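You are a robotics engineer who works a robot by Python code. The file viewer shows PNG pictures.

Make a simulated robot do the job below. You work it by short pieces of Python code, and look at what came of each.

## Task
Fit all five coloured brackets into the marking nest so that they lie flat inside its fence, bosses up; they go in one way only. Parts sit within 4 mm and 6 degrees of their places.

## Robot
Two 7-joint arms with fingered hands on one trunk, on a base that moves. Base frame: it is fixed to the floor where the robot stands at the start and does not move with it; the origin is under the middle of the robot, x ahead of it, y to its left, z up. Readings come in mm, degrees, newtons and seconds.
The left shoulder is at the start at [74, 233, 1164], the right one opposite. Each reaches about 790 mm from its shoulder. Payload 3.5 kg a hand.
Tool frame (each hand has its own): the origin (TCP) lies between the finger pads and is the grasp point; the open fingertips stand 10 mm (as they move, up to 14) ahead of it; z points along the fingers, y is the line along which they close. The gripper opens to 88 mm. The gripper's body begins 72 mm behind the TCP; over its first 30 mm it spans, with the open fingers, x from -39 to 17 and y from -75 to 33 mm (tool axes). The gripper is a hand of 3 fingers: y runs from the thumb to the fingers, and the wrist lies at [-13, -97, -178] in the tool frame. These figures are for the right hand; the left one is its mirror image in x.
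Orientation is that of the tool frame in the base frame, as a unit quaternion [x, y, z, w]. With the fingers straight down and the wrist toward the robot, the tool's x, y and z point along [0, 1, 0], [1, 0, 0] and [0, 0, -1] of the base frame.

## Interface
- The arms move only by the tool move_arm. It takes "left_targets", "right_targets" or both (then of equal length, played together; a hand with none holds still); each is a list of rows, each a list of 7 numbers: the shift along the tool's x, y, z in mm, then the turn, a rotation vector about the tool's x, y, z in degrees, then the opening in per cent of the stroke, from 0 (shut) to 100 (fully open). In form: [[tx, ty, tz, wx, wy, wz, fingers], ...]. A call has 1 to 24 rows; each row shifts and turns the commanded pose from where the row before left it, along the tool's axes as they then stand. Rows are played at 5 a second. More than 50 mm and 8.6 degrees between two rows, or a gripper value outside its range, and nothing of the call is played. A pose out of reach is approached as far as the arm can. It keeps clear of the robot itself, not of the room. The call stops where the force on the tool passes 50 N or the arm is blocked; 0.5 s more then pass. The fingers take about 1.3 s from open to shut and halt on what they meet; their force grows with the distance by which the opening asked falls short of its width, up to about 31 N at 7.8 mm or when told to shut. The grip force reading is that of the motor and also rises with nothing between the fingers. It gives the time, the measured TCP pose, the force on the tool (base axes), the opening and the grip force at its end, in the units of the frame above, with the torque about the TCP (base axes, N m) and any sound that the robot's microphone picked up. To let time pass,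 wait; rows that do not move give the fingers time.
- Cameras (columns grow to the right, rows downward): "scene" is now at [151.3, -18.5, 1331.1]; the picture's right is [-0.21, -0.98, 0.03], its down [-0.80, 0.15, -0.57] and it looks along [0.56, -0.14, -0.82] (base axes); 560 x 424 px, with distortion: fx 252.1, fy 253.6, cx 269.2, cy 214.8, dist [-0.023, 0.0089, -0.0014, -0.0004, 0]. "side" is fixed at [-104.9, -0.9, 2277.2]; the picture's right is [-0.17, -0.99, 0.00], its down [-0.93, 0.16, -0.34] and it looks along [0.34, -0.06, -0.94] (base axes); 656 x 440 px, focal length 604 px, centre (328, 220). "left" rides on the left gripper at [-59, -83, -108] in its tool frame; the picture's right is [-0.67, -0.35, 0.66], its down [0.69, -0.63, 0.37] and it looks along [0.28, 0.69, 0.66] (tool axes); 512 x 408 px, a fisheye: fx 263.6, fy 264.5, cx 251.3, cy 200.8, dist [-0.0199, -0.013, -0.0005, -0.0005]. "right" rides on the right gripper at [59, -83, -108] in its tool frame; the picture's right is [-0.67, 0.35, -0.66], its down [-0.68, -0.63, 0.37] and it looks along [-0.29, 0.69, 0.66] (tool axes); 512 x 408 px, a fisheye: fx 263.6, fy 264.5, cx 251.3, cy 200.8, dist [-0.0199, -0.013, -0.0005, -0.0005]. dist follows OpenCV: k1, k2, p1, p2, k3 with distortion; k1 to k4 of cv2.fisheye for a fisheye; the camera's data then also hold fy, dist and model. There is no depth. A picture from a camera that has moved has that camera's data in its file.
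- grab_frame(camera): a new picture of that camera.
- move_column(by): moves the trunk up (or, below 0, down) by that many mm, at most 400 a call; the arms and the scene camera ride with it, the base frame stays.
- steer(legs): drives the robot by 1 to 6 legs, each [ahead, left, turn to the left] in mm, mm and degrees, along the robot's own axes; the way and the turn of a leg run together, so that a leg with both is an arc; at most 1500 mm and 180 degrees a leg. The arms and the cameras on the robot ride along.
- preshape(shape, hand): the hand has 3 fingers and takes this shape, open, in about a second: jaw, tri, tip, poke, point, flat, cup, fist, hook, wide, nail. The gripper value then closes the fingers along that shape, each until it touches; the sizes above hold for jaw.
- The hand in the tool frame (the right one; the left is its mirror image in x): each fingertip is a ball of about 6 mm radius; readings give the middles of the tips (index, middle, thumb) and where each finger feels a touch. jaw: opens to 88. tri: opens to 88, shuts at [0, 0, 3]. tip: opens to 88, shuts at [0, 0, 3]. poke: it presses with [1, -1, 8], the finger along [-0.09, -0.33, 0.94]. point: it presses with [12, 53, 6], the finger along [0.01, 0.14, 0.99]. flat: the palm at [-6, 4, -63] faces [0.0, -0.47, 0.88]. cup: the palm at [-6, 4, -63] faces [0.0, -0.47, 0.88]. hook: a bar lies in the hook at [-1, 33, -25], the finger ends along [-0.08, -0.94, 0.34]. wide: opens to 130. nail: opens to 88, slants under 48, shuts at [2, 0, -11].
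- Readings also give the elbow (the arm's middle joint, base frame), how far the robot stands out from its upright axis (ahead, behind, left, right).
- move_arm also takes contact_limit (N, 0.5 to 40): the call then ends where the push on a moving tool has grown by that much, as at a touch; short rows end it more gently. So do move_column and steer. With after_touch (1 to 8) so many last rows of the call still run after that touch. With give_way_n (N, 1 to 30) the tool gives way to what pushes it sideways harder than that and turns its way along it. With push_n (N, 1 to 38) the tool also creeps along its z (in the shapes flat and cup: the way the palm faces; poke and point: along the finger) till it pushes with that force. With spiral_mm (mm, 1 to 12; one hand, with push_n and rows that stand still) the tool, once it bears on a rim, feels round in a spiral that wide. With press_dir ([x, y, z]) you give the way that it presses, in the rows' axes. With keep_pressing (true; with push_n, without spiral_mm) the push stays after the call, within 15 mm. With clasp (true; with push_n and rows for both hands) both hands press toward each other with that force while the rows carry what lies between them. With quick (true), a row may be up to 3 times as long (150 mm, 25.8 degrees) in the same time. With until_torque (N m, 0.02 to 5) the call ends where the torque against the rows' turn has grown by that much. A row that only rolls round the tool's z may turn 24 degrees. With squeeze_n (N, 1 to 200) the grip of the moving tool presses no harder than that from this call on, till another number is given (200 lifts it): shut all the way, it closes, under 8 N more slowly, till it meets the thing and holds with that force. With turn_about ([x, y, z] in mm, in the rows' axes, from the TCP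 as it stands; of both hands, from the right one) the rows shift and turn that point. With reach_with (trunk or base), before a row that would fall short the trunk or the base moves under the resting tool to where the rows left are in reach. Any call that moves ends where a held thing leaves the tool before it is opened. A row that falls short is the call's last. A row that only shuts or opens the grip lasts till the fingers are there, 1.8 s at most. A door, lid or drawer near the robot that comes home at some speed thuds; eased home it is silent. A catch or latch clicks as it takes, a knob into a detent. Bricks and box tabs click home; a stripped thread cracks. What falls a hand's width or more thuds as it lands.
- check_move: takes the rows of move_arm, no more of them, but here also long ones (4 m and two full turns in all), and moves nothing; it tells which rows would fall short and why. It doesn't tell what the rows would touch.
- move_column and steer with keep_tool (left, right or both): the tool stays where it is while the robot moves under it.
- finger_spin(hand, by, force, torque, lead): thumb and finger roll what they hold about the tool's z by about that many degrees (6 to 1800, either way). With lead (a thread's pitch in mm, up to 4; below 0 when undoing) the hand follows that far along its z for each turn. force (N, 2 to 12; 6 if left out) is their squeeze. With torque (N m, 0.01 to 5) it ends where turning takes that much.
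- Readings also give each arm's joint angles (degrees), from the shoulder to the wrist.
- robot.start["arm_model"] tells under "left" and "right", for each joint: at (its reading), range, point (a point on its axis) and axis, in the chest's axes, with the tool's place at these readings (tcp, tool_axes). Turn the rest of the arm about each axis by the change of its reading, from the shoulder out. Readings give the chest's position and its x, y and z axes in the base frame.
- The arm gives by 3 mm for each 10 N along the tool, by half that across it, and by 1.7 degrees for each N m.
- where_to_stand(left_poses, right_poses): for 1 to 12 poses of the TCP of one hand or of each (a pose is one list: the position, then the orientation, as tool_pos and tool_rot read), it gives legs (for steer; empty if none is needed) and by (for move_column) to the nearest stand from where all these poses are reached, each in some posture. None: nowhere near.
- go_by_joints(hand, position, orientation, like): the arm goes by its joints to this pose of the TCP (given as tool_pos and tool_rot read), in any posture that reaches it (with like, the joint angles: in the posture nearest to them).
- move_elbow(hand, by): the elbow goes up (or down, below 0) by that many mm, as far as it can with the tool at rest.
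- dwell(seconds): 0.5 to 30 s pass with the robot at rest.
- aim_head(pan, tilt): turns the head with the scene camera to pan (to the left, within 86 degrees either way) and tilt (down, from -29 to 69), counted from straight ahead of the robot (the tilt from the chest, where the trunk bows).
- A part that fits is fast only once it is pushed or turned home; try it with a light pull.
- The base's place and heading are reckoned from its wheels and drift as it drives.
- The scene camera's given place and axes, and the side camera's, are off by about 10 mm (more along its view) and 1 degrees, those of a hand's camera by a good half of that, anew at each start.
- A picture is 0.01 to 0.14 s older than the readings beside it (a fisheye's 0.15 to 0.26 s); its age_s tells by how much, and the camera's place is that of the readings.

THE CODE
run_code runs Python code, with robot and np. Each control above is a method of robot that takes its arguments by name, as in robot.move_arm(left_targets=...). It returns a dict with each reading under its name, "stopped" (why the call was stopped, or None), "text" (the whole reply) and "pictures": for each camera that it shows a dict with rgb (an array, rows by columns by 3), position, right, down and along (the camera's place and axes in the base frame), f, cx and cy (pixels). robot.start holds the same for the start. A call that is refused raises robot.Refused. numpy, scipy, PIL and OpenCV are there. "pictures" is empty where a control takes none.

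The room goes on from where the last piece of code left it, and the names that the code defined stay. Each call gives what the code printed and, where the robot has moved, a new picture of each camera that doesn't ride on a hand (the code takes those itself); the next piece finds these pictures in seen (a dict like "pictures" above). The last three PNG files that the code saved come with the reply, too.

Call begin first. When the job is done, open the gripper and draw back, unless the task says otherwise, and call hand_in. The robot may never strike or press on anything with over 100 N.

Request:
begin()

```text
The code runs in /workdir/runs/start0.
clock: 0.0
left_tool_pos: [492.2, 256.3, 1232.2]
left_tool_rot: [0.706, 0.708, -0.001, 0.0]
left_ft_force: [-0.4, 0.2, 0.3]
left_moment: [0.03, 0.01, 0.01]
left_gripper_width: 87.9
left_finger_force: 0.1
left_shape: jaw
left_fingertips: [[-5.1, 49.1, 2.4], [9.5, 49.9, 2.7], [-0.1, -50.5, 1.5]]
left_joint angles: [101.8, 79.8, -49.1, 104.6, 126.7, -117.5, 88.5]
left_elbow: [242.7, 465.8, 1266.3]
right_tool_pos: [464.1, -209.1, 1226.1]
right_tool_rot: [0.708, 0.707, 0.0, -0.001]
right_ft_force: [-0.1, 0.0, 0.0]
right_moment: [-0.02, 0.02, -0.04]
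right_gripper_width: 87.5
right_finger_force: 0.1
right_shape: jaw
right_fingertips: [[4.9, 49.5, 2.1], [-8.7, 49.9, 3.1], [-0.4, -50.5, 1.1]]
right_joint angles: [108.8, 78.1, -55.5, 112.1, 128.9, -116.9, 99.0]
right_elbow: [243.6, -454.5, 1280.7]
trunk travel left (down, up): [-225.0, 230.0]
robot x, y, heading: [0.6, 3.9, -0.2]
stands out: [557.0, 230.0, 534.0, 519.0]
chest position: [15.9, -0.8, 1147.9]
chest axes: [[0.9898, 0.0, -0.1427], [0.0, 1.0, -0.0001], [0.1427, 0.0001, 0.9898]]
head pan, tilt: [-12.0, 46.9]
at 0 s; pictures: scene, side
```

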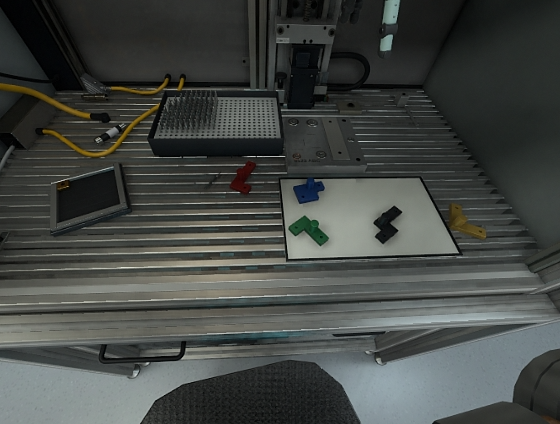

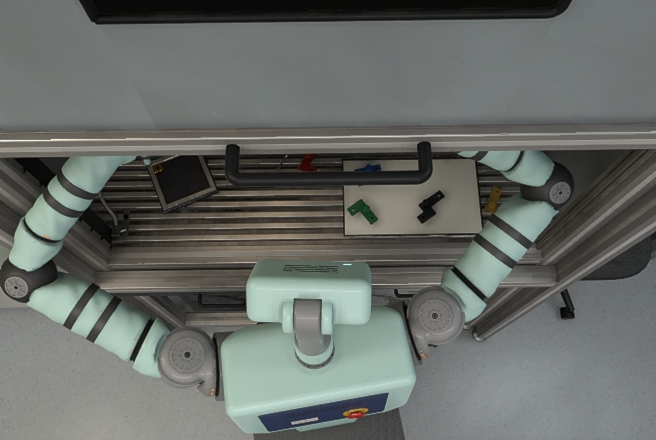

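```python
import numpy as np, cv2
from PIL import Image
print(robot.start.keys())
print(robot.start['arm_model'])
pics = robot.start['pictures']
for k,v in pics.items():
    print(k, {a:b for a,b in v.items() if a!='rgb'})
def save(name, rgb, scale=1, crop=None):
    im = rgb
    if crop is not None:
        x0,y0,x1,y1 = crop
        im = im[y0:y1, x0:x1]
    im = cv2.resize(np.ascontiguousarray(im), None, fx=scale, fy=scale, interpolation=cv2.INTER_CUBIC)
    Image.fromarray(im).save(name)
save('scene.png', pics['scene']['rgb'], 3, (0,60,560,300))
l = robot.grab_frame(camera='left')
r = robot.grab_frame(camera='right')
print(l['text'])
save('l.png', l['pictures']['left']['rgb'], 2)
save('r.png', r['pictures']['right']['rgb'], 2)
print({a:b for a,b in l['pictures']['left'].items() if a!='rgb'})
print({a:b for a,b in r['pictures']['right'].items() if a!='rgb'})
```

```text
dict_keys(['stopped', 'text', 'clock', 'left_tool_pos', 'left_tool_rot', 'left_ft_force', 'left_moment', 'left_gripper_width', 'left_finger_force', 'left_shape', 'left_fingertips', 'left_joint angles', 'left_elbow', 'right_tool_pos', 'right_tool_rot', 'right_ft_force', 'right_moment', 'right_gripper_width', 'right_finger_force', 'right_shape', 'right_fingertips', 'right_joint angles', 'right_elbow', 'trunk travel left (down, up)', 'robot x, y, heading', 'stands out', 'chest position', 'chest axes', 'head pan, tilt', 'pictures', 'arm_model'])
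{'left': {'at': [101.76, 79.8, -49.11, 104.57, 126.7, -117.49, 88.47], 'range': [[-66.0, 170.0], [-23.0, 147.0], [-147.0, 147.0], [2.0, 144.0], [-164.0, 164.0], [-164.0, 164.0], [-172.0, 172.0]], 'point': [[36.4, 172.9, 0.9], [55.8, 233.2, 23.8], [96.4, 307.3, 55.8], [206.2, 464.0, 148.8], [258.4, 414.2, 212.0], [334.6, 268.3, 315.5], [373.7, 268.4, 276.8]], 'axis': [[0.0009, -0.9553, -0.2956], [-0.2067, -0.2894, 0.9346], [-0.4493, -0.8205, -0.3534], [0.7252, -0.1039, -0.6807], [-0.392, 0.7505, -0.5321], [-0.9644, -0.0241, -0.2635], [-0.7108, -0.0003, 0.7034]], 'slides': [False, False, False, False, False, False, False], 'tcp': [456.2, 255.7, 153.5], 'tool_axes': [[-0.0009, 1.0, -0.0004], [0.9895, 0.0009, 0.1444], [0.1444, -0.0003, -0.9895]]}, 'right': {'at': [108.81, 78.14, -55.5, 112.06, 128.88, -116.9, 99.04], 'range': [[-66.0, 170.0], [-23.0, 147.0], [-147.0, 147.0], [2.0, 144.0], [-164.0, 164.0], [-164.0, 164.0], [-172.0, 172.0]], 'point': [[36.4, -173.1, 0.8], [55.2, -232.8, 26.0], [96.6, -304.0, 63.0], [207.6, -452.7, 167.1], [251.7, -388.5, 223.0], [307.9, -221.1, 304.4], [347.0, -221.1, 265.7]], 'axis': [[-0.0009, -0.9554, 0.2954], [0.3251, -0.2796, -0.9034], [0.4584, -0.7889, 0.4092], [-0.7364, -0.0794, 0.6719], [0.2889, 0.861, 0.4185], [0.9571, 0.1352, 0.2561], [0.7108, -0.0001, -0.7034]], 'slides': [False, False, False, False, False, False, False], 'tcp': [429.4, -208.4, 142.4], 'tool_axes': [[0.0008, 1.0, 0.0007], [0.9895, -0.0009, 0.1444], [0.1444, 0.0006, -0.9895]]}}
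scene {'position': array([ 151.3,  -18.5, 1331.1]), 'right': array([-0.2056, -0.9782,  0.0298]), 'down': array([-0.8045,  0.1516, -0.5743]), 'along': array([ 0.5573, -0.142 , -0.8181]), 'f': 252.1, 'cx': 269.2, 'cy': 214.8, 'fy': 253.6, 'dist': array([-0.023 ,  0.0089, -0.0014, -0.0004,  0.    ]), 'model': 'radial', 'age_s': 0.033}
right {'position': array([ 381.1, -148.6, 1333.6]), 'right': array([ 0.3499, -0.67  ,  0.6547]), 'down': array([-0.6302, -0.6855, -0.3646]), 'along': array([ 0.6931, -0.285 , -0.6621]), 'f': 263.6, 'cx': 251.3, 'cy': 200.8, 'fy': 264.5, 'dist': array([-0.0199, -0.013 , -0.0005, -0.0005]), 'model': 'fisheye', 'age_s': 0.249}
left {'position': array([ 408.5,  195.8, 1341.3]), 'right': array([-0.3496, -0.6696, -0.6553]), 'down': array([-0.6308,  0.6854, -0.3639]), 'along': array([ 0.6928,  0.2862, -0.662 ]), 'f': 263.6, 'cx': 251.3, 'cy': 200.8, 'fy': 264.5, 'dist': array([-0.0199, -0.013 , -0.0005, -0.0005]), 'model': 'fisheye', 'age_s': 0.192}
side {'position': array([-1.0490e+02, -9.0000e-01,  2.2772e+03]), 'right': array([-0.1667, -0.986 ,  0.    ]), 'down': array([-0.9271,  0.1567, -0.3405]), 'along': array([ 0.3357, -0.0567, -0.9403]), 'f': 604.4, 'cx': 328.0, 'cy': 220.0, 'age_s': 0.102}
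taken
{'position': array([ 408.5,  195.8, 1341.3]), 'right': array([-0.3496, -0.6696, -0.6553]), 'down': array([-0.6308,  0.6854, -0.3639]), 'along': array([ 0.6928,  0.2862, -0.662 ]), 'f': 263.6, 'cx': 251.3, 'cy': 200.8, 'fy': 264.5, 'dist': array([-0.0199, -0.013 , -0.0005, -0.0005]), 'model': 'fisheye', 'age_s': 0.192}
{'position': array([ 381.1, -148.6, 1333.6]), 'right': array([ 0.3499, -0.67  ,  0.6547]), 'down': array([-0.6302, -0.6855, -0.3646]), 'along': array([ 0.6931, -0.285 , -0.6621]), 'f': 263.6, 'cx': 251.3, 'cy': 200.8, 'fy': 264.5, 'dist': array([-0.0199, -0.013 , -0.0005, -0.0005]), 'model': 'fisheye', 'age_s': 0.249}
at 0 s; pictures: scene.png, l.png, r.png
```

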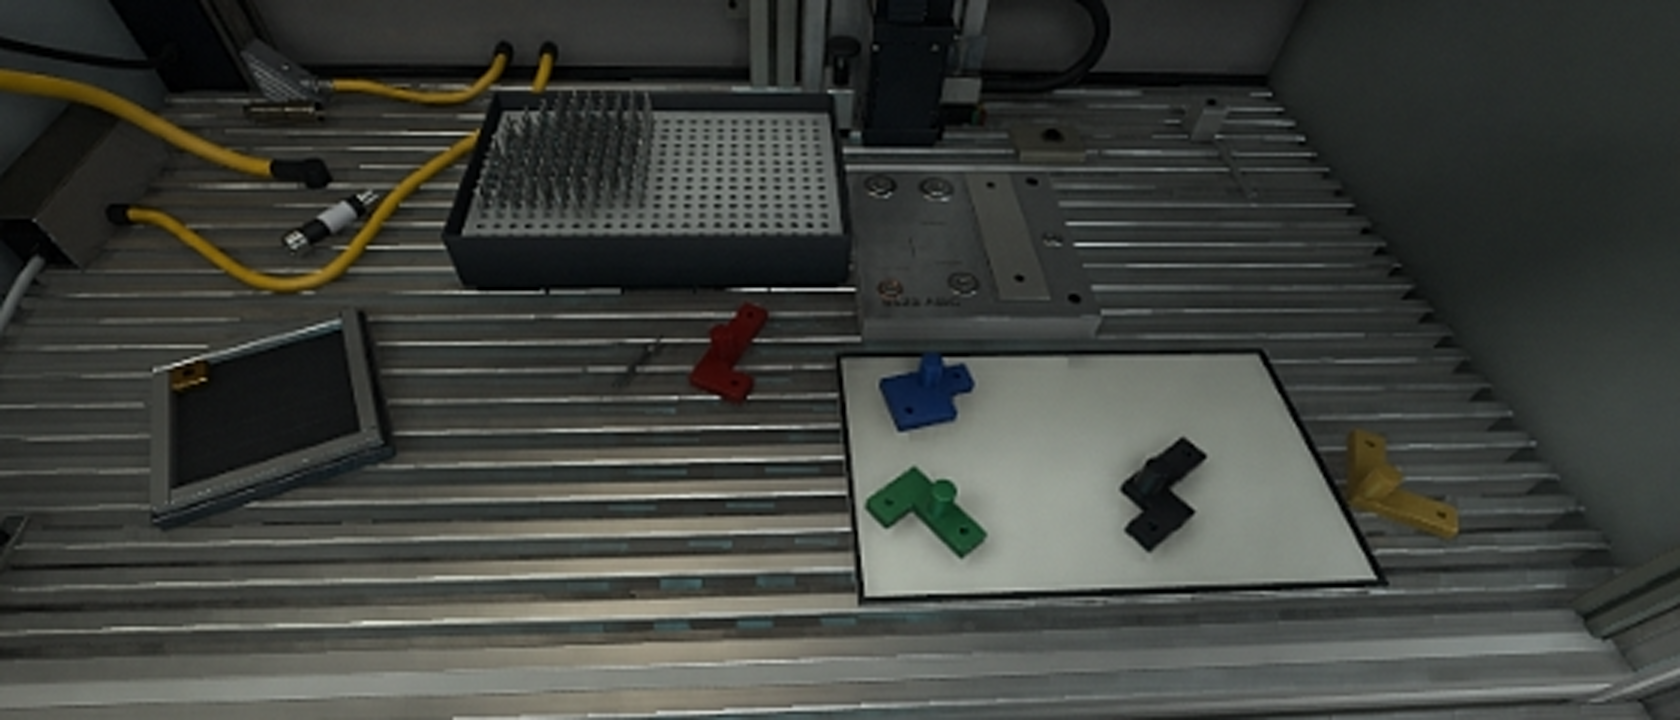

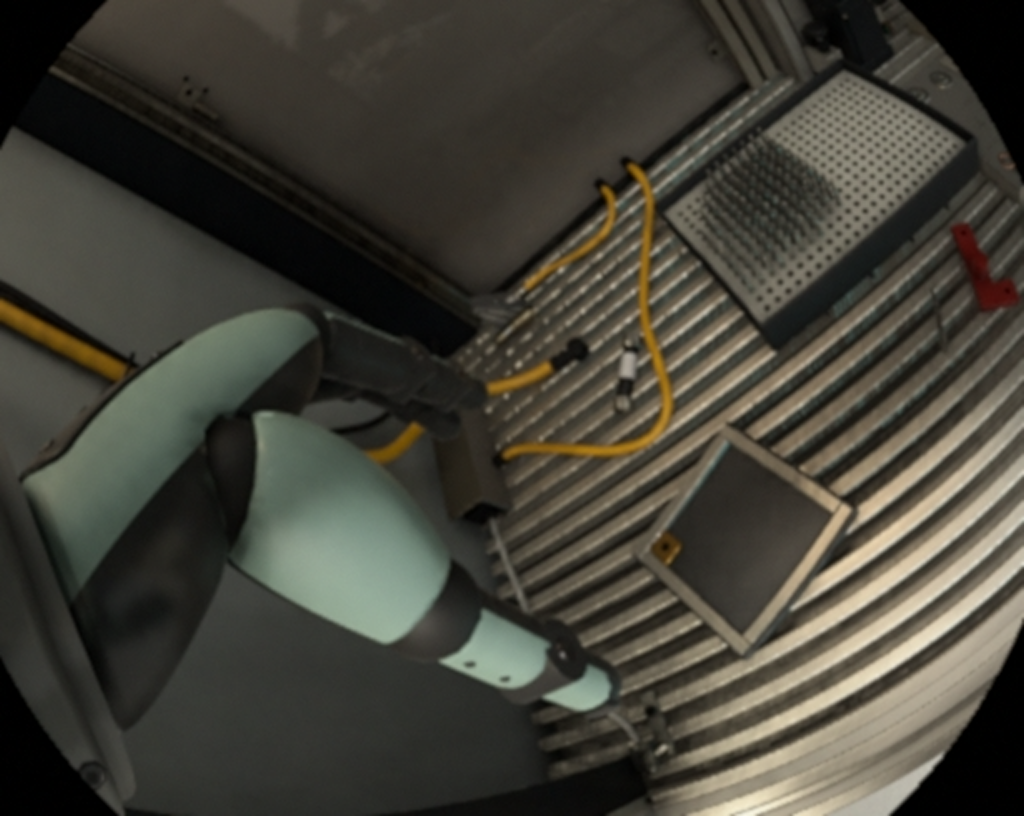

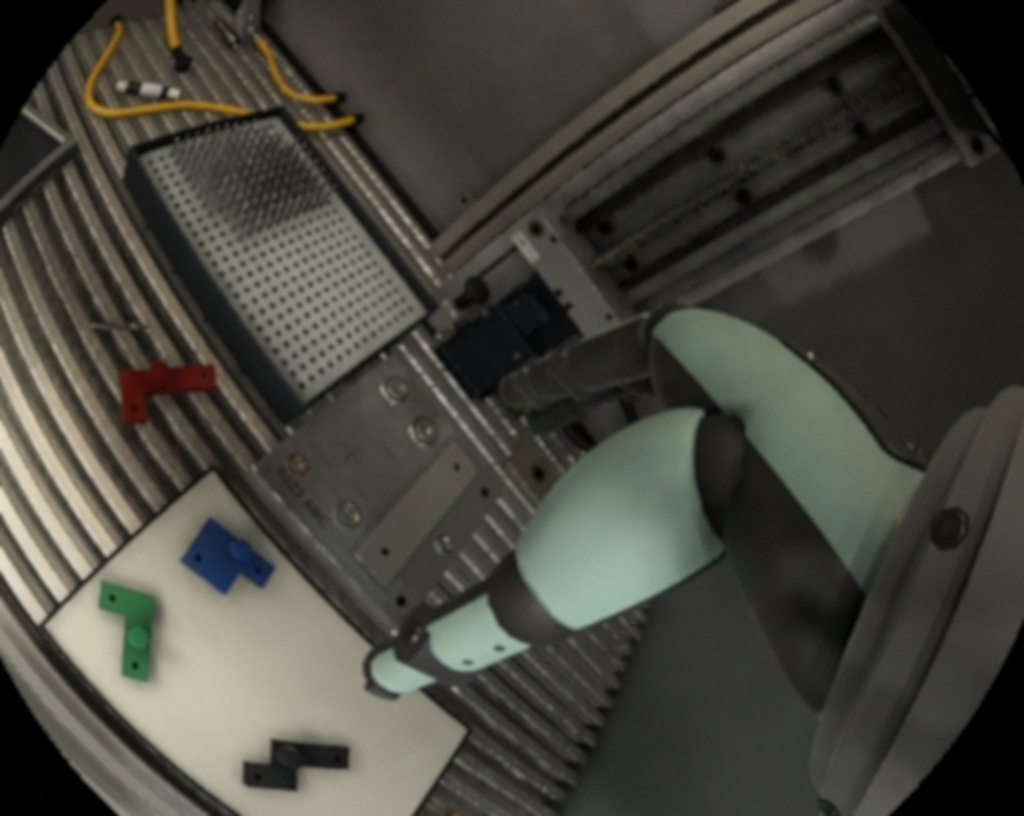

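```python
from scipy.spatial.transform import Rotation as Rot
from scipy.optimize import least_squares
def camR(p):
    M = np.array([p['right'],p['down'],p['along']],float)
    u,s,vt = np.linalg.svd(M); return u@vt
def proj(p, P):
    P = np.asarray(P,float); sh = P.shape[:-1]
    Q = (P.reshape(-1,3)-p['position'])@camR(p).T
    fx=p['f']; fy=p.get('fy',fx); m=p.get('model')
    if m=='fisheye':
        r=np.hypot(Q[:,0],Q[:,1]); th=np.arctan2(r,Q[:,2]); k=p['dist']
        td=th*(1+k[0]*th**2+k[1]*th**4+k[2]*th**6+k[3]*th**8)
        s=td/np.maximum(r,1e-9); x=Q[:,0]*s; y=Q[:,1]*s
        bad = th>1.35
        x[bad]=1e3; y[bad]=1e3
    else:
        x=Q[:,0]/Q[:,2]; y=Q[:,1]/Q[:,2]
        if m=='radial':
            k1,k2,p1,p2,k3=p['dist']; r2=x*x+y*y
            c=1+k1*r2+k2*r2**2+k3*r2**3
            x,y = x*c+2*p1*x*y+p2*(r2+2*x*x), y*c+p1*(r2+2*y*y)+2*p2*x*y
        bad=Q[:,2]<=0
        x[bad]=1e3; y[bad]=1e3
    return np.stack([fx*x+p['cx'], fy*y+p['cy']],-1).reshape(sh+(2,))
def ray(p, uv):
    uv=np.asarray(uv,float).reshape(-1,2)
    fx=p['f']; fy=p.get('fy',fx); m=p.get('model')
    x=(uv[:,0]-p['cx'])/fx; y=(uv[:,1]-p['cy'])/fy
    if m=='fisheye':
        td=np.hypot(x,y); th=td.copy(); k=p['dist']
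        for i in range(30):
            th = td/(1+k[0]*th**2+k[1]*th**4+k[2]*th**6+k[3]*th**8)
        s=np.sin(th)/np.maximum(td,1e-9)
        d=np.stack([x*s,y*s,np.cos(th)],-1)
    else:
        if m=='radial':
            K=np.array([[fx,0,p['cx']],[0,fy,p['cy']],[0,0,1]])
            q=cv2.undistortPoints(uv.reshape(-1,1,2),K,np.array(p['dist'])).reshape(-1,2); x,y=q[:,0],q[:,1]
        d=np.stack([x,y,np.ones_like(x)],-1); d/=np.linalg.norm(d,axis=1,keepdims=True)
    return d@camR(p)
def onz(p, uv, z):
    d=ray(p,uv); t=(z-p['position'][2])/d[:,2]
    return p['position']+d*t[:,None]
def tri(obs):
    A=np.zeros((3,3)); b=np.zeros(3)
    for p,uv in obs:
        d=ray(p,uv)[0]; M=np.eye(3)-np.outer(d,d); A+=M; b+=M@p['position']
    X=np.linalg.solve(A,b)
    return X,[np.round(proj(p,X)-np.array(uv),1) for p,uv in obs]
def ortho(p, z, xr, yr, s=4):
    # image up = +x, image left = +y
    xs = xr[1]-(np.arange(int((xr[1]-xr[0])*s))+.5)/s
    ys = yr[1]-(np.arange(int((yr[1]-yr[0])*s))+.5)/s
    X,Y=np.meshgrid(xs,ys,indexing='ij')
    uv=proj(p,np.stack([X,Y,np.full_like(X,z)],-1)).astype(np.float32)
    return cv2.remap(p['rgb'],uv[...,0],uv[...,1],cv2.INTER_CUBIC)
def grid(im,xr,yr,s,step=20):
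    im=im.copy()
    for x in range(int(np.ceil(xr[0]/step))*step,int(xr[1])+1,step):
        v=int((xr[1]-x)*s); cv2.line(im,(0,v),(8,v),(255,255,0),1); cv2.putText(im,str(x),(10,v+4),0,.4,(255,255,0),1)
    for y in range(int(np.ceil(yr[0]/step))*step,int(yr[1])+1,step):
        u=int((yr[1]-y)*s); cv2.line(im,(u,0),(u,8),(255,255,0),1); cv2.putText(im,str(y),(u-14,20),0,.4,(255,255,0),1)
    return im
def gam(im,g=0.65): return (255*(im/255.)**g).astype(np.uint8)
S0=pics['scene']; L0=pics['left']; R0=pics['right']; D0=pics['side']
sc=lambda u,v:((u+.5)/3-.5,(v+.5)/3-.5+60)
h=lambda u,v:((u+.5)/2-.5,(v+.5)/2-.5)
print('red hole a',tri([(S0,sc(735,383)),(L0,h(1003,293)),(R0,h(134,407))]))
print('red hole b',tri([(S0,sc(752,313)),(L0,h(963,234)),(R0,h(206,376))]))
print('green hole',tri([(S0,sc(888,502)),(R0,h(112,598))]))
print('green hole',tri([(S0,sc(963,531)),(R0,h(135,665))]))
print('black hole',tri([(S0,sc(1152,527)),(R0,h(258,776))]))
print('orange',tri([(S0,sc(188,372)),(L0,h(665,547))]))
print('board corner',tri([(S0,sc(838,354)),(R0,h(215,467))]))
print('board corner',tri([(S0,sc(862,602)),(R0,h(43,626)),(D0,(344,236))]))
```

```text
red hole a (array([504.04768241, -55.88117811, 933.78314805]), [array([ 1.7, -2. ]), array([-0.8,  2. ]), array([-1.3,  0.7])])
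red hole b (array([566.79160299, -79.22735969, 936.94373041]), [array([ 2., -2.]), array([-0.9,  1.6]), array([-1.9,  0.6])])
green hole (array([ 387.60053766, -133.97168399,  928.48042449]), [array([1.2, 0.3]), array([-0.6, -1.5])])
green hole (array([ 358.76140286, -174.33320989,  928.18007968]), [array([1.2, 0.3]), array([-0.7, -1.4])])
black hole (array([ 339.54603834, -294.58443349,  926.69183171]), [array([1.3, 0.1]), array([-0.9, -1.2])])
orange (array([566.09476144, 305.09852614, 945.15941792]), [array([ 1. , -0.7]), array([-0.3,  1.3])])
board corner (array([ 527.52283365, -134.401499  ,  916.48513703]), [array([0.8, 0.3]), array([-0.3, -1.1])])
board corner (array([ 330.05968208, -106.41791889,  922.2876786 ]), [array([ 3.1, -1.5]), array([ 0.9, -0.2]), array([-2.6,  1.6])])
at 0 s; pictures: none, as the robot has not moved
```

```python
xr=(280,680); yr=(-540,380)
Image.fromarray(grid(gam(ortho(S0,930,xr,yr,1.8)),xr,yr,1.8,40)).save('a.png')
xr=(400,640); yr=(130,370)
Image.fromarray(np.hstack([grid(gam(ortho(p,940,xr,yr,3.5)),xr,yr,3.5,20) for p in (S0,L0)])).save('b.png')
xr=(280,620); yr=(-400,0)
Image.fromarray(grid(gam(ortho(R0,930,xr,yr,3)),xr,yr,3,20)).save('c.png')
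```

```text
at 0 s; pictures: a.png, b.png, c.png
```

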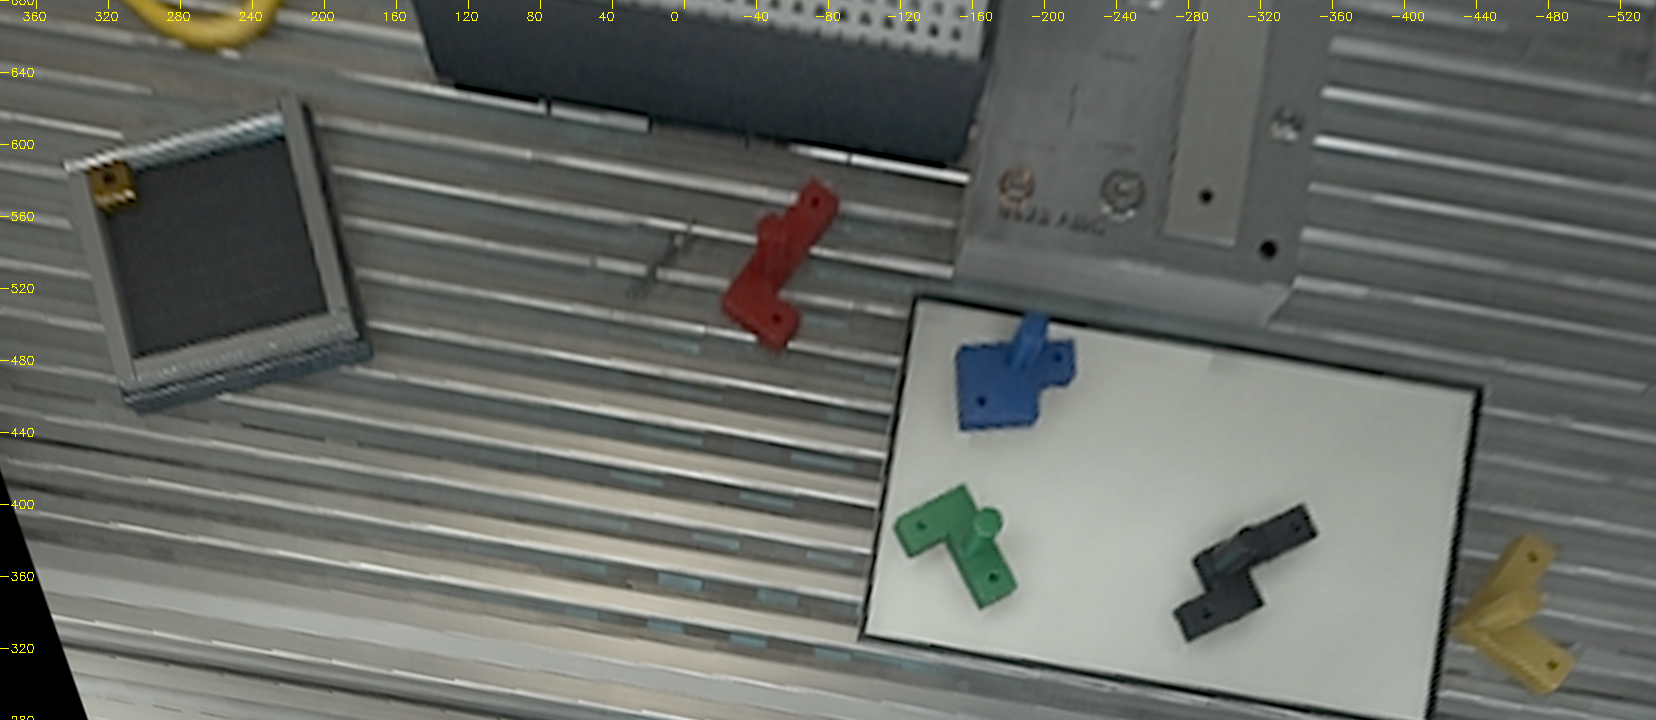

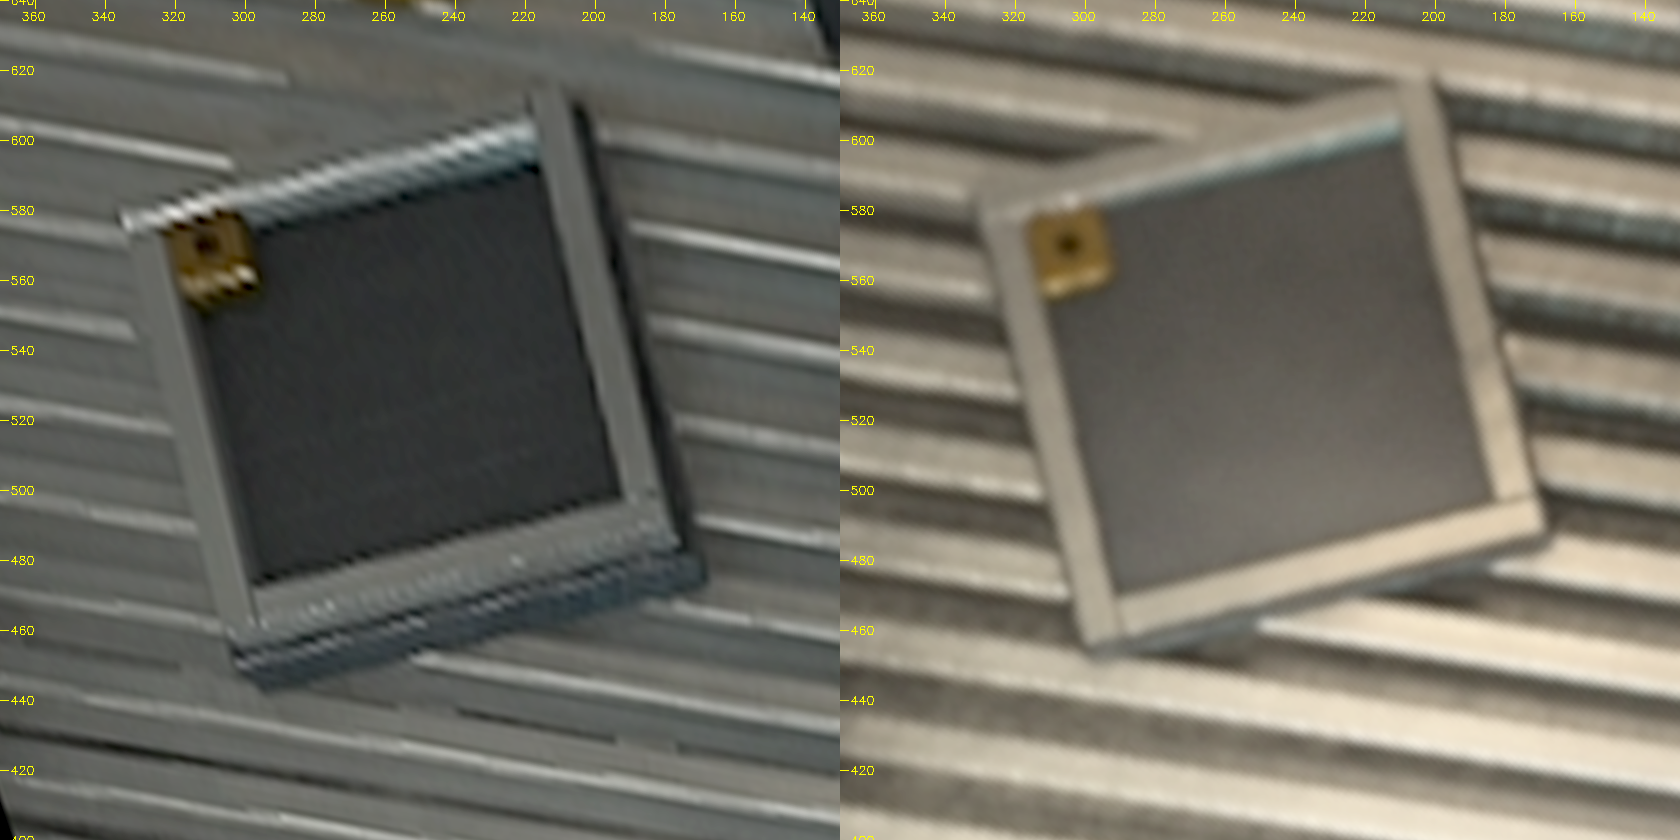

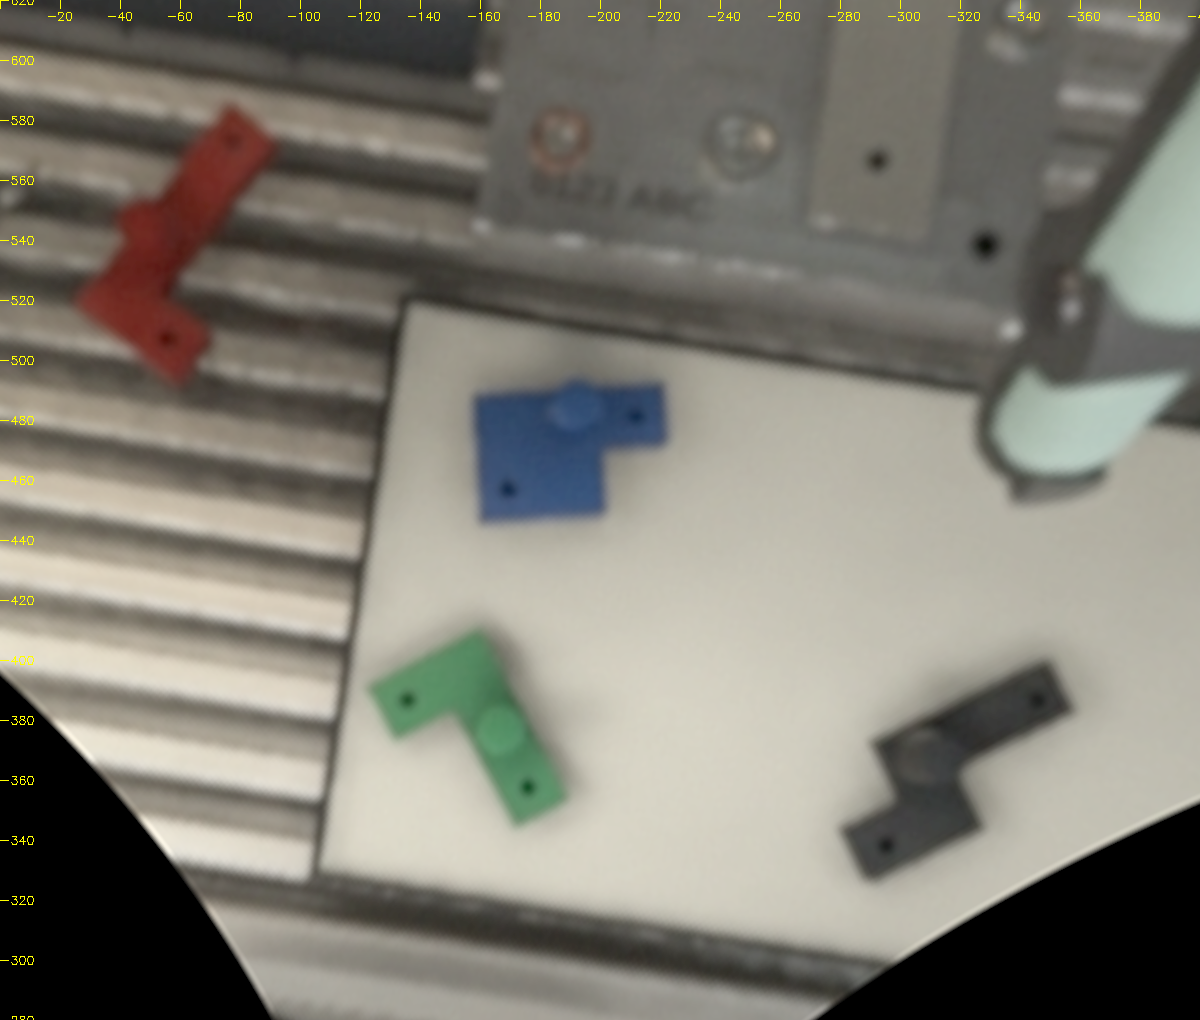

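```python
ims=[]; HV={}
for pan,tilt in [(45,30),(-50,30),(0,0),(-42,50),(30,45),(-12,47)]:
    r=robot.aim_head(pan=pan,tilt=tilt)
    p=robot.grab_frame(camera='scene')['pictures']['scene']
    HV[(pan,tilt)]=p; ims.append(gam(p['rgb']))
print(r['text'])
Image.fromarray(np.vstack([np.hstack(ims[:3]),np.hstack(ims[3:])])).save('a.png')
xr=(240,440); yr=(-560,-360)
Image.fromarray(grid(gam(ortho(HV[(-42,50)],930,xr,yr,4)),xr,yr,4,20)).save('b.png')
```

```text
clock: 10.3
left_tool_pos: [491.8, 256.3, 1232.1]
left_tool_rot: [0.706, 0.708, -0.001, 0.0]
left_ft_force: [0.1, -0.6, -0.1]
left_moment: [-0.01, 0.01, 0.0]
left_gripper_width: 87.9
left_finger_force: 0.1
left_shape: jaw
left_fingertips: [[-5.1, 49.1, 2.4], [9.5, 49.9, 2.7], [-0.1, -50.5, 1.5]]
left_joint angles: [101.8, 79.8, -49.1, 104.6, 126.8, -117.5, 88.5]
left_elbow: [242.7, 465.8, 1266.3]
right_tool_pos: [463.7, -209.2, 1226.2]
right_tool_rot: [0.708, 0.706, 0.0, -0.001]
right_ft_force: [-1.2, 0.0, -0.6]
right_moment: [0.02, 0.0, 0.01]
right_gripper_width: 87.5
right_finger_force: 0.1
right_shape: jaw
right_fingertips: [[4.9, 49.5, 2.1], [-8.7, 49.9, 3.1], [-0.4, -50.5, 1.1]]
right_joint angles: [108.9, 78.2, -55.5, 112.1, 129.0, -116.9, 99.1]
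right_elbow: [243.6, -454.5, 1280.7]
trunk travel left (down, up): [-225.0, 230.0]
robot x, y, heading: [0.6, 3.9, -0.2]
stands out: [556.0, 230.0, 534.0, 519.0]
chest position: [15.9, -0.7, 1147.9]
chest axes: [[0.9898, 0.0, -0.1427], [0.0, 1.0, -0.0001], [0.1427, 0.0001, 0.9898]]
head pan, tilt: [-12.0, 47.0]
at 10 s; pictures: scene, side, a.png, b.png
```

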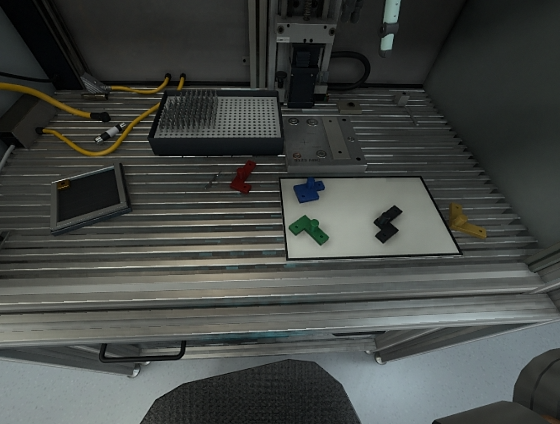

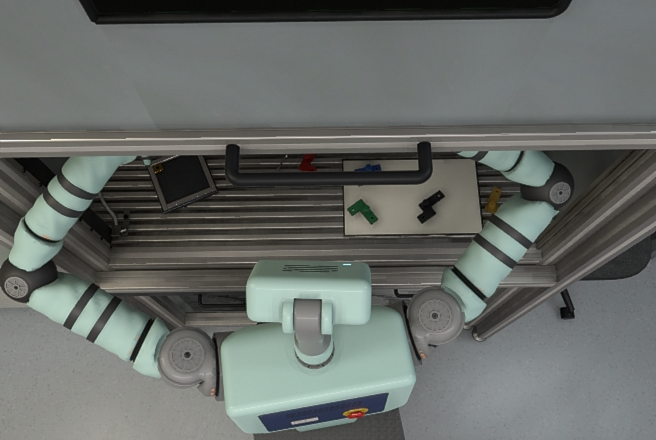

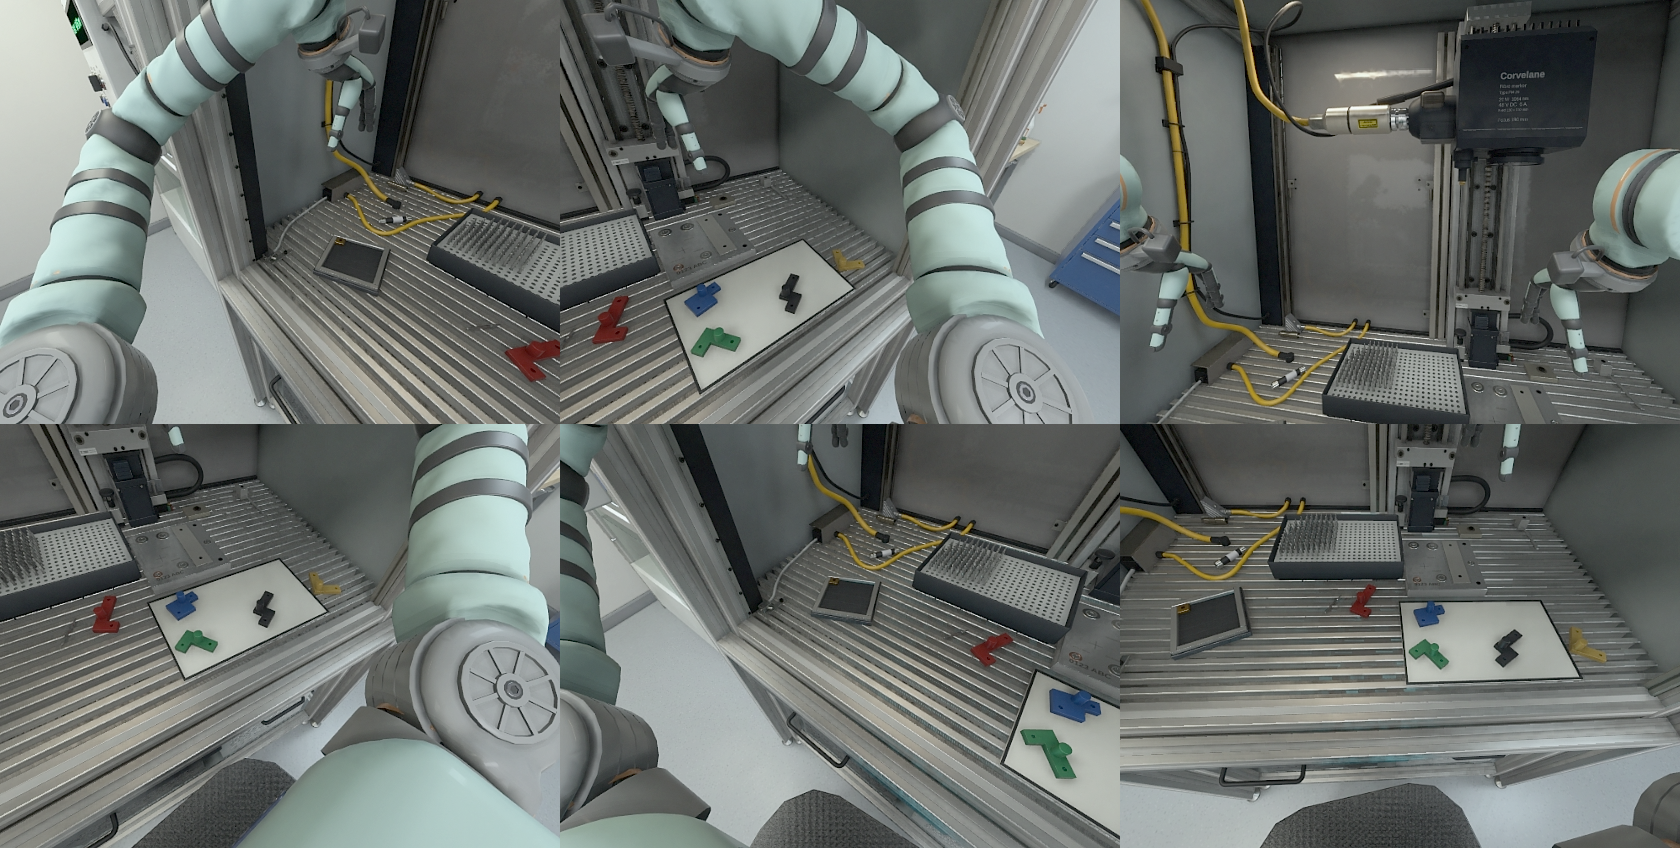

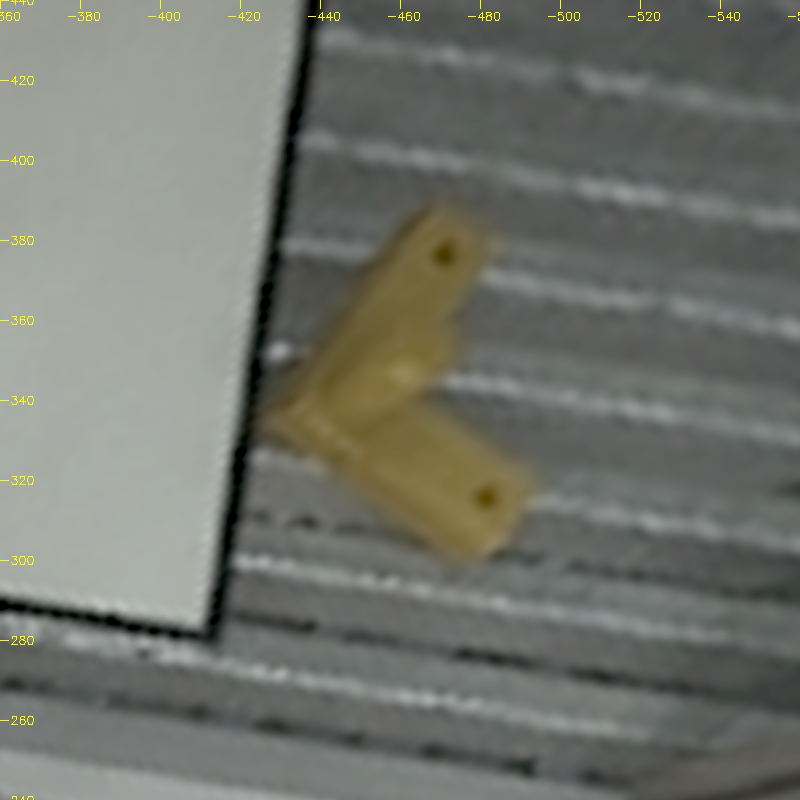

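```python
PIECES={'red':dict(cells=[(0,0),(0,1),(0,2),(0,3),(1,0)],boss=(0,1),holes=[(1,0),(0,3)]),
'blue':dict(cells=[(0,0),(1,0),(0,1),(1,1),(2,1)],boss=(1,1),holes=[(0,0),(2,1)]),
'green':dict(cells=[(0,0),(0,1),(0,2),(1,0)],boss=(0,1),holes=[(1,0),(0,2)]),
'black':dict(cells=[(0,0),(1,0),(1,1),(2,1),(3,1)],boss=(1,1),holes=[(0,0),(3,1)]),
'yellow':dict(cells=[(0,0),(1,0),(2,0),(0,1),(0,2)],boss=(0,0),holes=[(2,0),(0,2)])}
def rotc(c,k):
    x,y=c
    for i in range(k): x,y=-y,x
    return x,y
free={(x,y) for x in range(5) for y in range(5)}-{(0,4)}
pl={}
for n,P in PIECES.items():
    pl[n]=[]
    for k in range(4):
        for bx in range(5):
            for by in range(5):
                cs={tuple(np.add(rotc(tuple(np.subtract(c,P['boss'])),k),(bx,by)).tolist()) for c in P['cells']}
                if cs<=free: pl[n].append((k,(bx,by),cs))
sols=[]
def rec(names,fr,cur):
    if not names: sols.append(dict(cur)); return
    for k,b,cs in pl[names[0]]:
        if cs<=fr: rec(names[1:],fr-cs,cur+[(names[0],(k,b,cs))])
rec(list(PIECES),free,[])
print(len(sols))
ch=dict(red='r',blue='b',green='g',black='k',yellow='y')
for s in sols:
    G=[['#']*5 for i in range(5)]
    for n,(k,b,cs) in s.items():
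        for x,y in cs: G[4-y][x]=ch[n].upper() if (x,y)==b else ch[n]
    print('\n'.join(' '.join(g) for g in G)); print({n:v[:2] for n,v in s.items()})
```

```text
1
# Y y y g
r y g G g
r y K k k
R k k b b
r r b B b
{'red': (0, (0, 1)), 'blue': (2, (3, 0)), 'green': (1, (3, 3)), 'black': (0, (2, 2)), 'yellow': (3, (1, 4))}
at 10 s; pictures: none, as the robot has not moved
```

```python
xr=(100,1100); yr=(-750,750)
acc=np.zeros((1000,1500,3),np.uint8)
for key in [(-12,47),(-42,50),(30,45)]:
    o=ortho(HV[key],920,xr,yr,1)
    if key==(-12,47): acc=o
    elif key==(-42,50): acc[:,1150:]=o[:,1150:]
    else: acc[:,:500]=o[:,:500]
Image.fromarray(grid(gam(acc),xr,yr,1,50)).save('a.png')
AM=robot.start['arm_model']
def fk(hand,q,st):
    m=AM[hand]; Rm=np.eye(3); t=np.zeros(3); pts=[]
    for i in range(7):
        a=np.array(m['axis'][i]); a/=np.linalg.norm(a); p=np.array(m['point'][i])
        pts.append(Rm@p+t)
        Ri=Rot.from_rotvec(a*np.radians(q[i]-m['at'][i])).as_matrix()
        t=t+Rm@(p-Ri@p); Rm=Rm@Ri
    C=np.array(st['chest axes']).T; c=np.array(st['chest position'])
    tcp=C@(Rm@np.array(m['tcp'])+t)+c
    TR=C@Rm@np.array(m['tool_axes']).T
    return tcp,TR,np.array(pts)@C.T+c
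st=robot.start
for hnd in ('left','right'):
    print(np.round(fk(hnd,st[hnd+'_joint angles'],st)[0],1)); print(np.round(fk(hnd,st[hnd+'_joint angles'],st)[2]))
```

```text
[ 489.2  254.7 1235. ]
[[  52.  172. 1144.]
 [  75.  232. 1163.]
 [ 119.  306. 1189.]
 [ 241.  463. 1266.]
 [ 302.  413. 1321.]
 [ 392.  267. 1413.]
 [ 425.  267. 1369.]]
[ 461.1 -208.8 1227.3]
[[  52. -174. 1144.]
 [  74. -234. 1166.]
 [ 121. -305. 1196.]
 [ 245. -453. 1284.]
 [ 297. -389. 1333.]
 [ 364. -222. 1405.]
 [ 397. -222. 1361.]]
at 10 s; pictures: a.png
```

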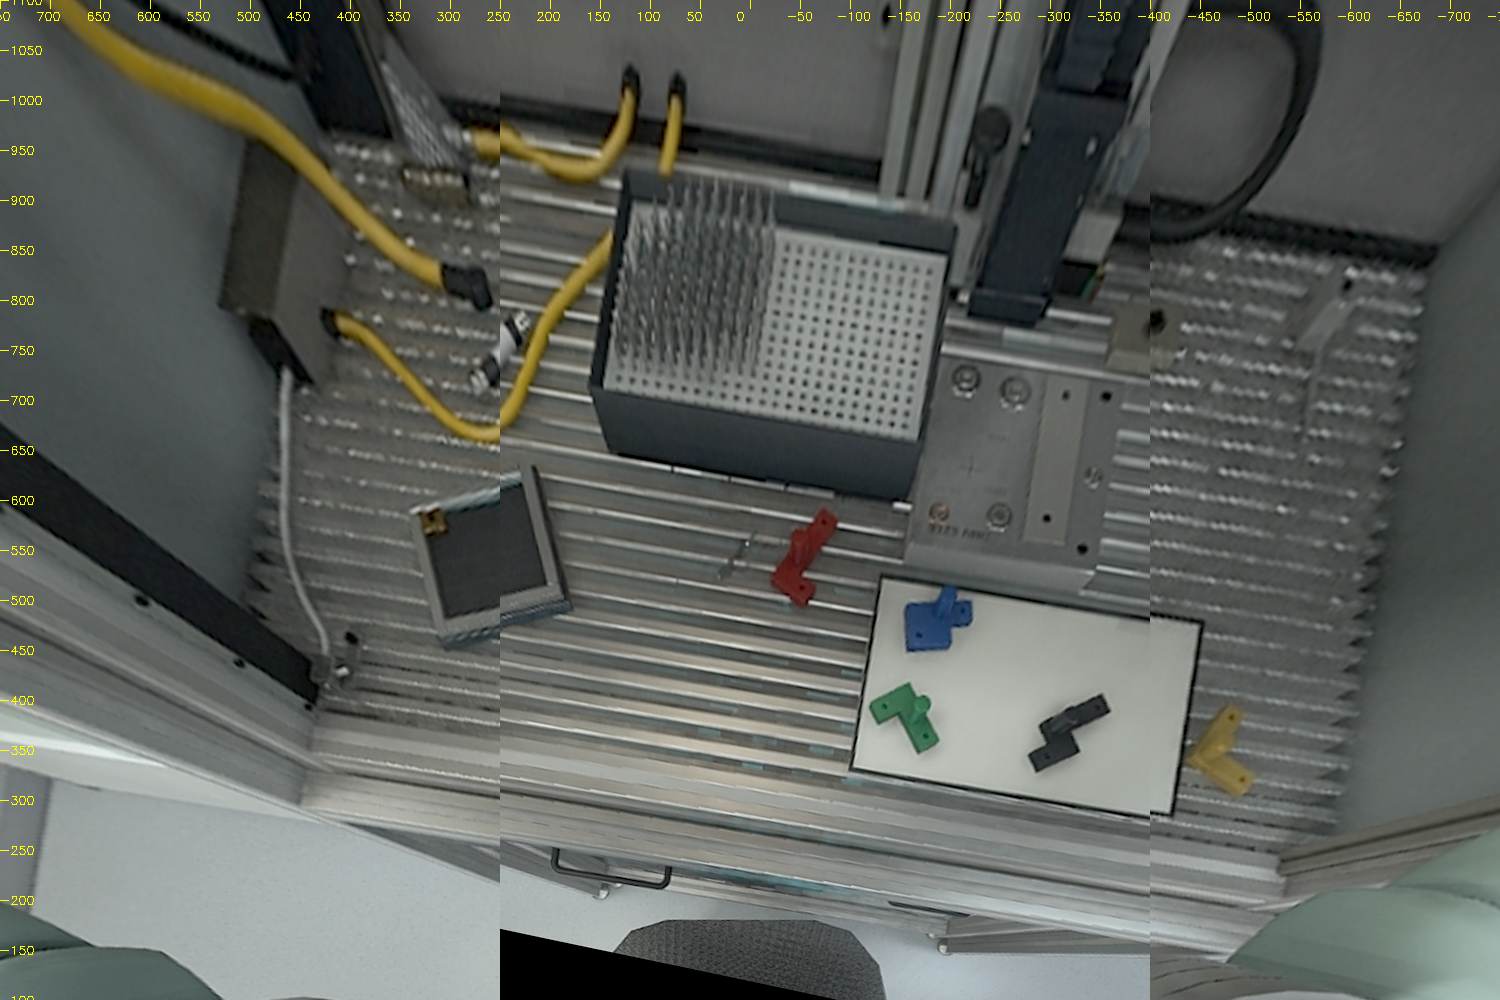

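```python
save('a.png',gam(seen['side']['rgb']),2.5)
save('b.png',gam(HV[(45,30)]['rgb']),2.5)
save('c.png',gam(HV[(-50,30)]['rgb']),2.5)
```

```text
at 10 s; pictures: a.png, b.png, c.png
```

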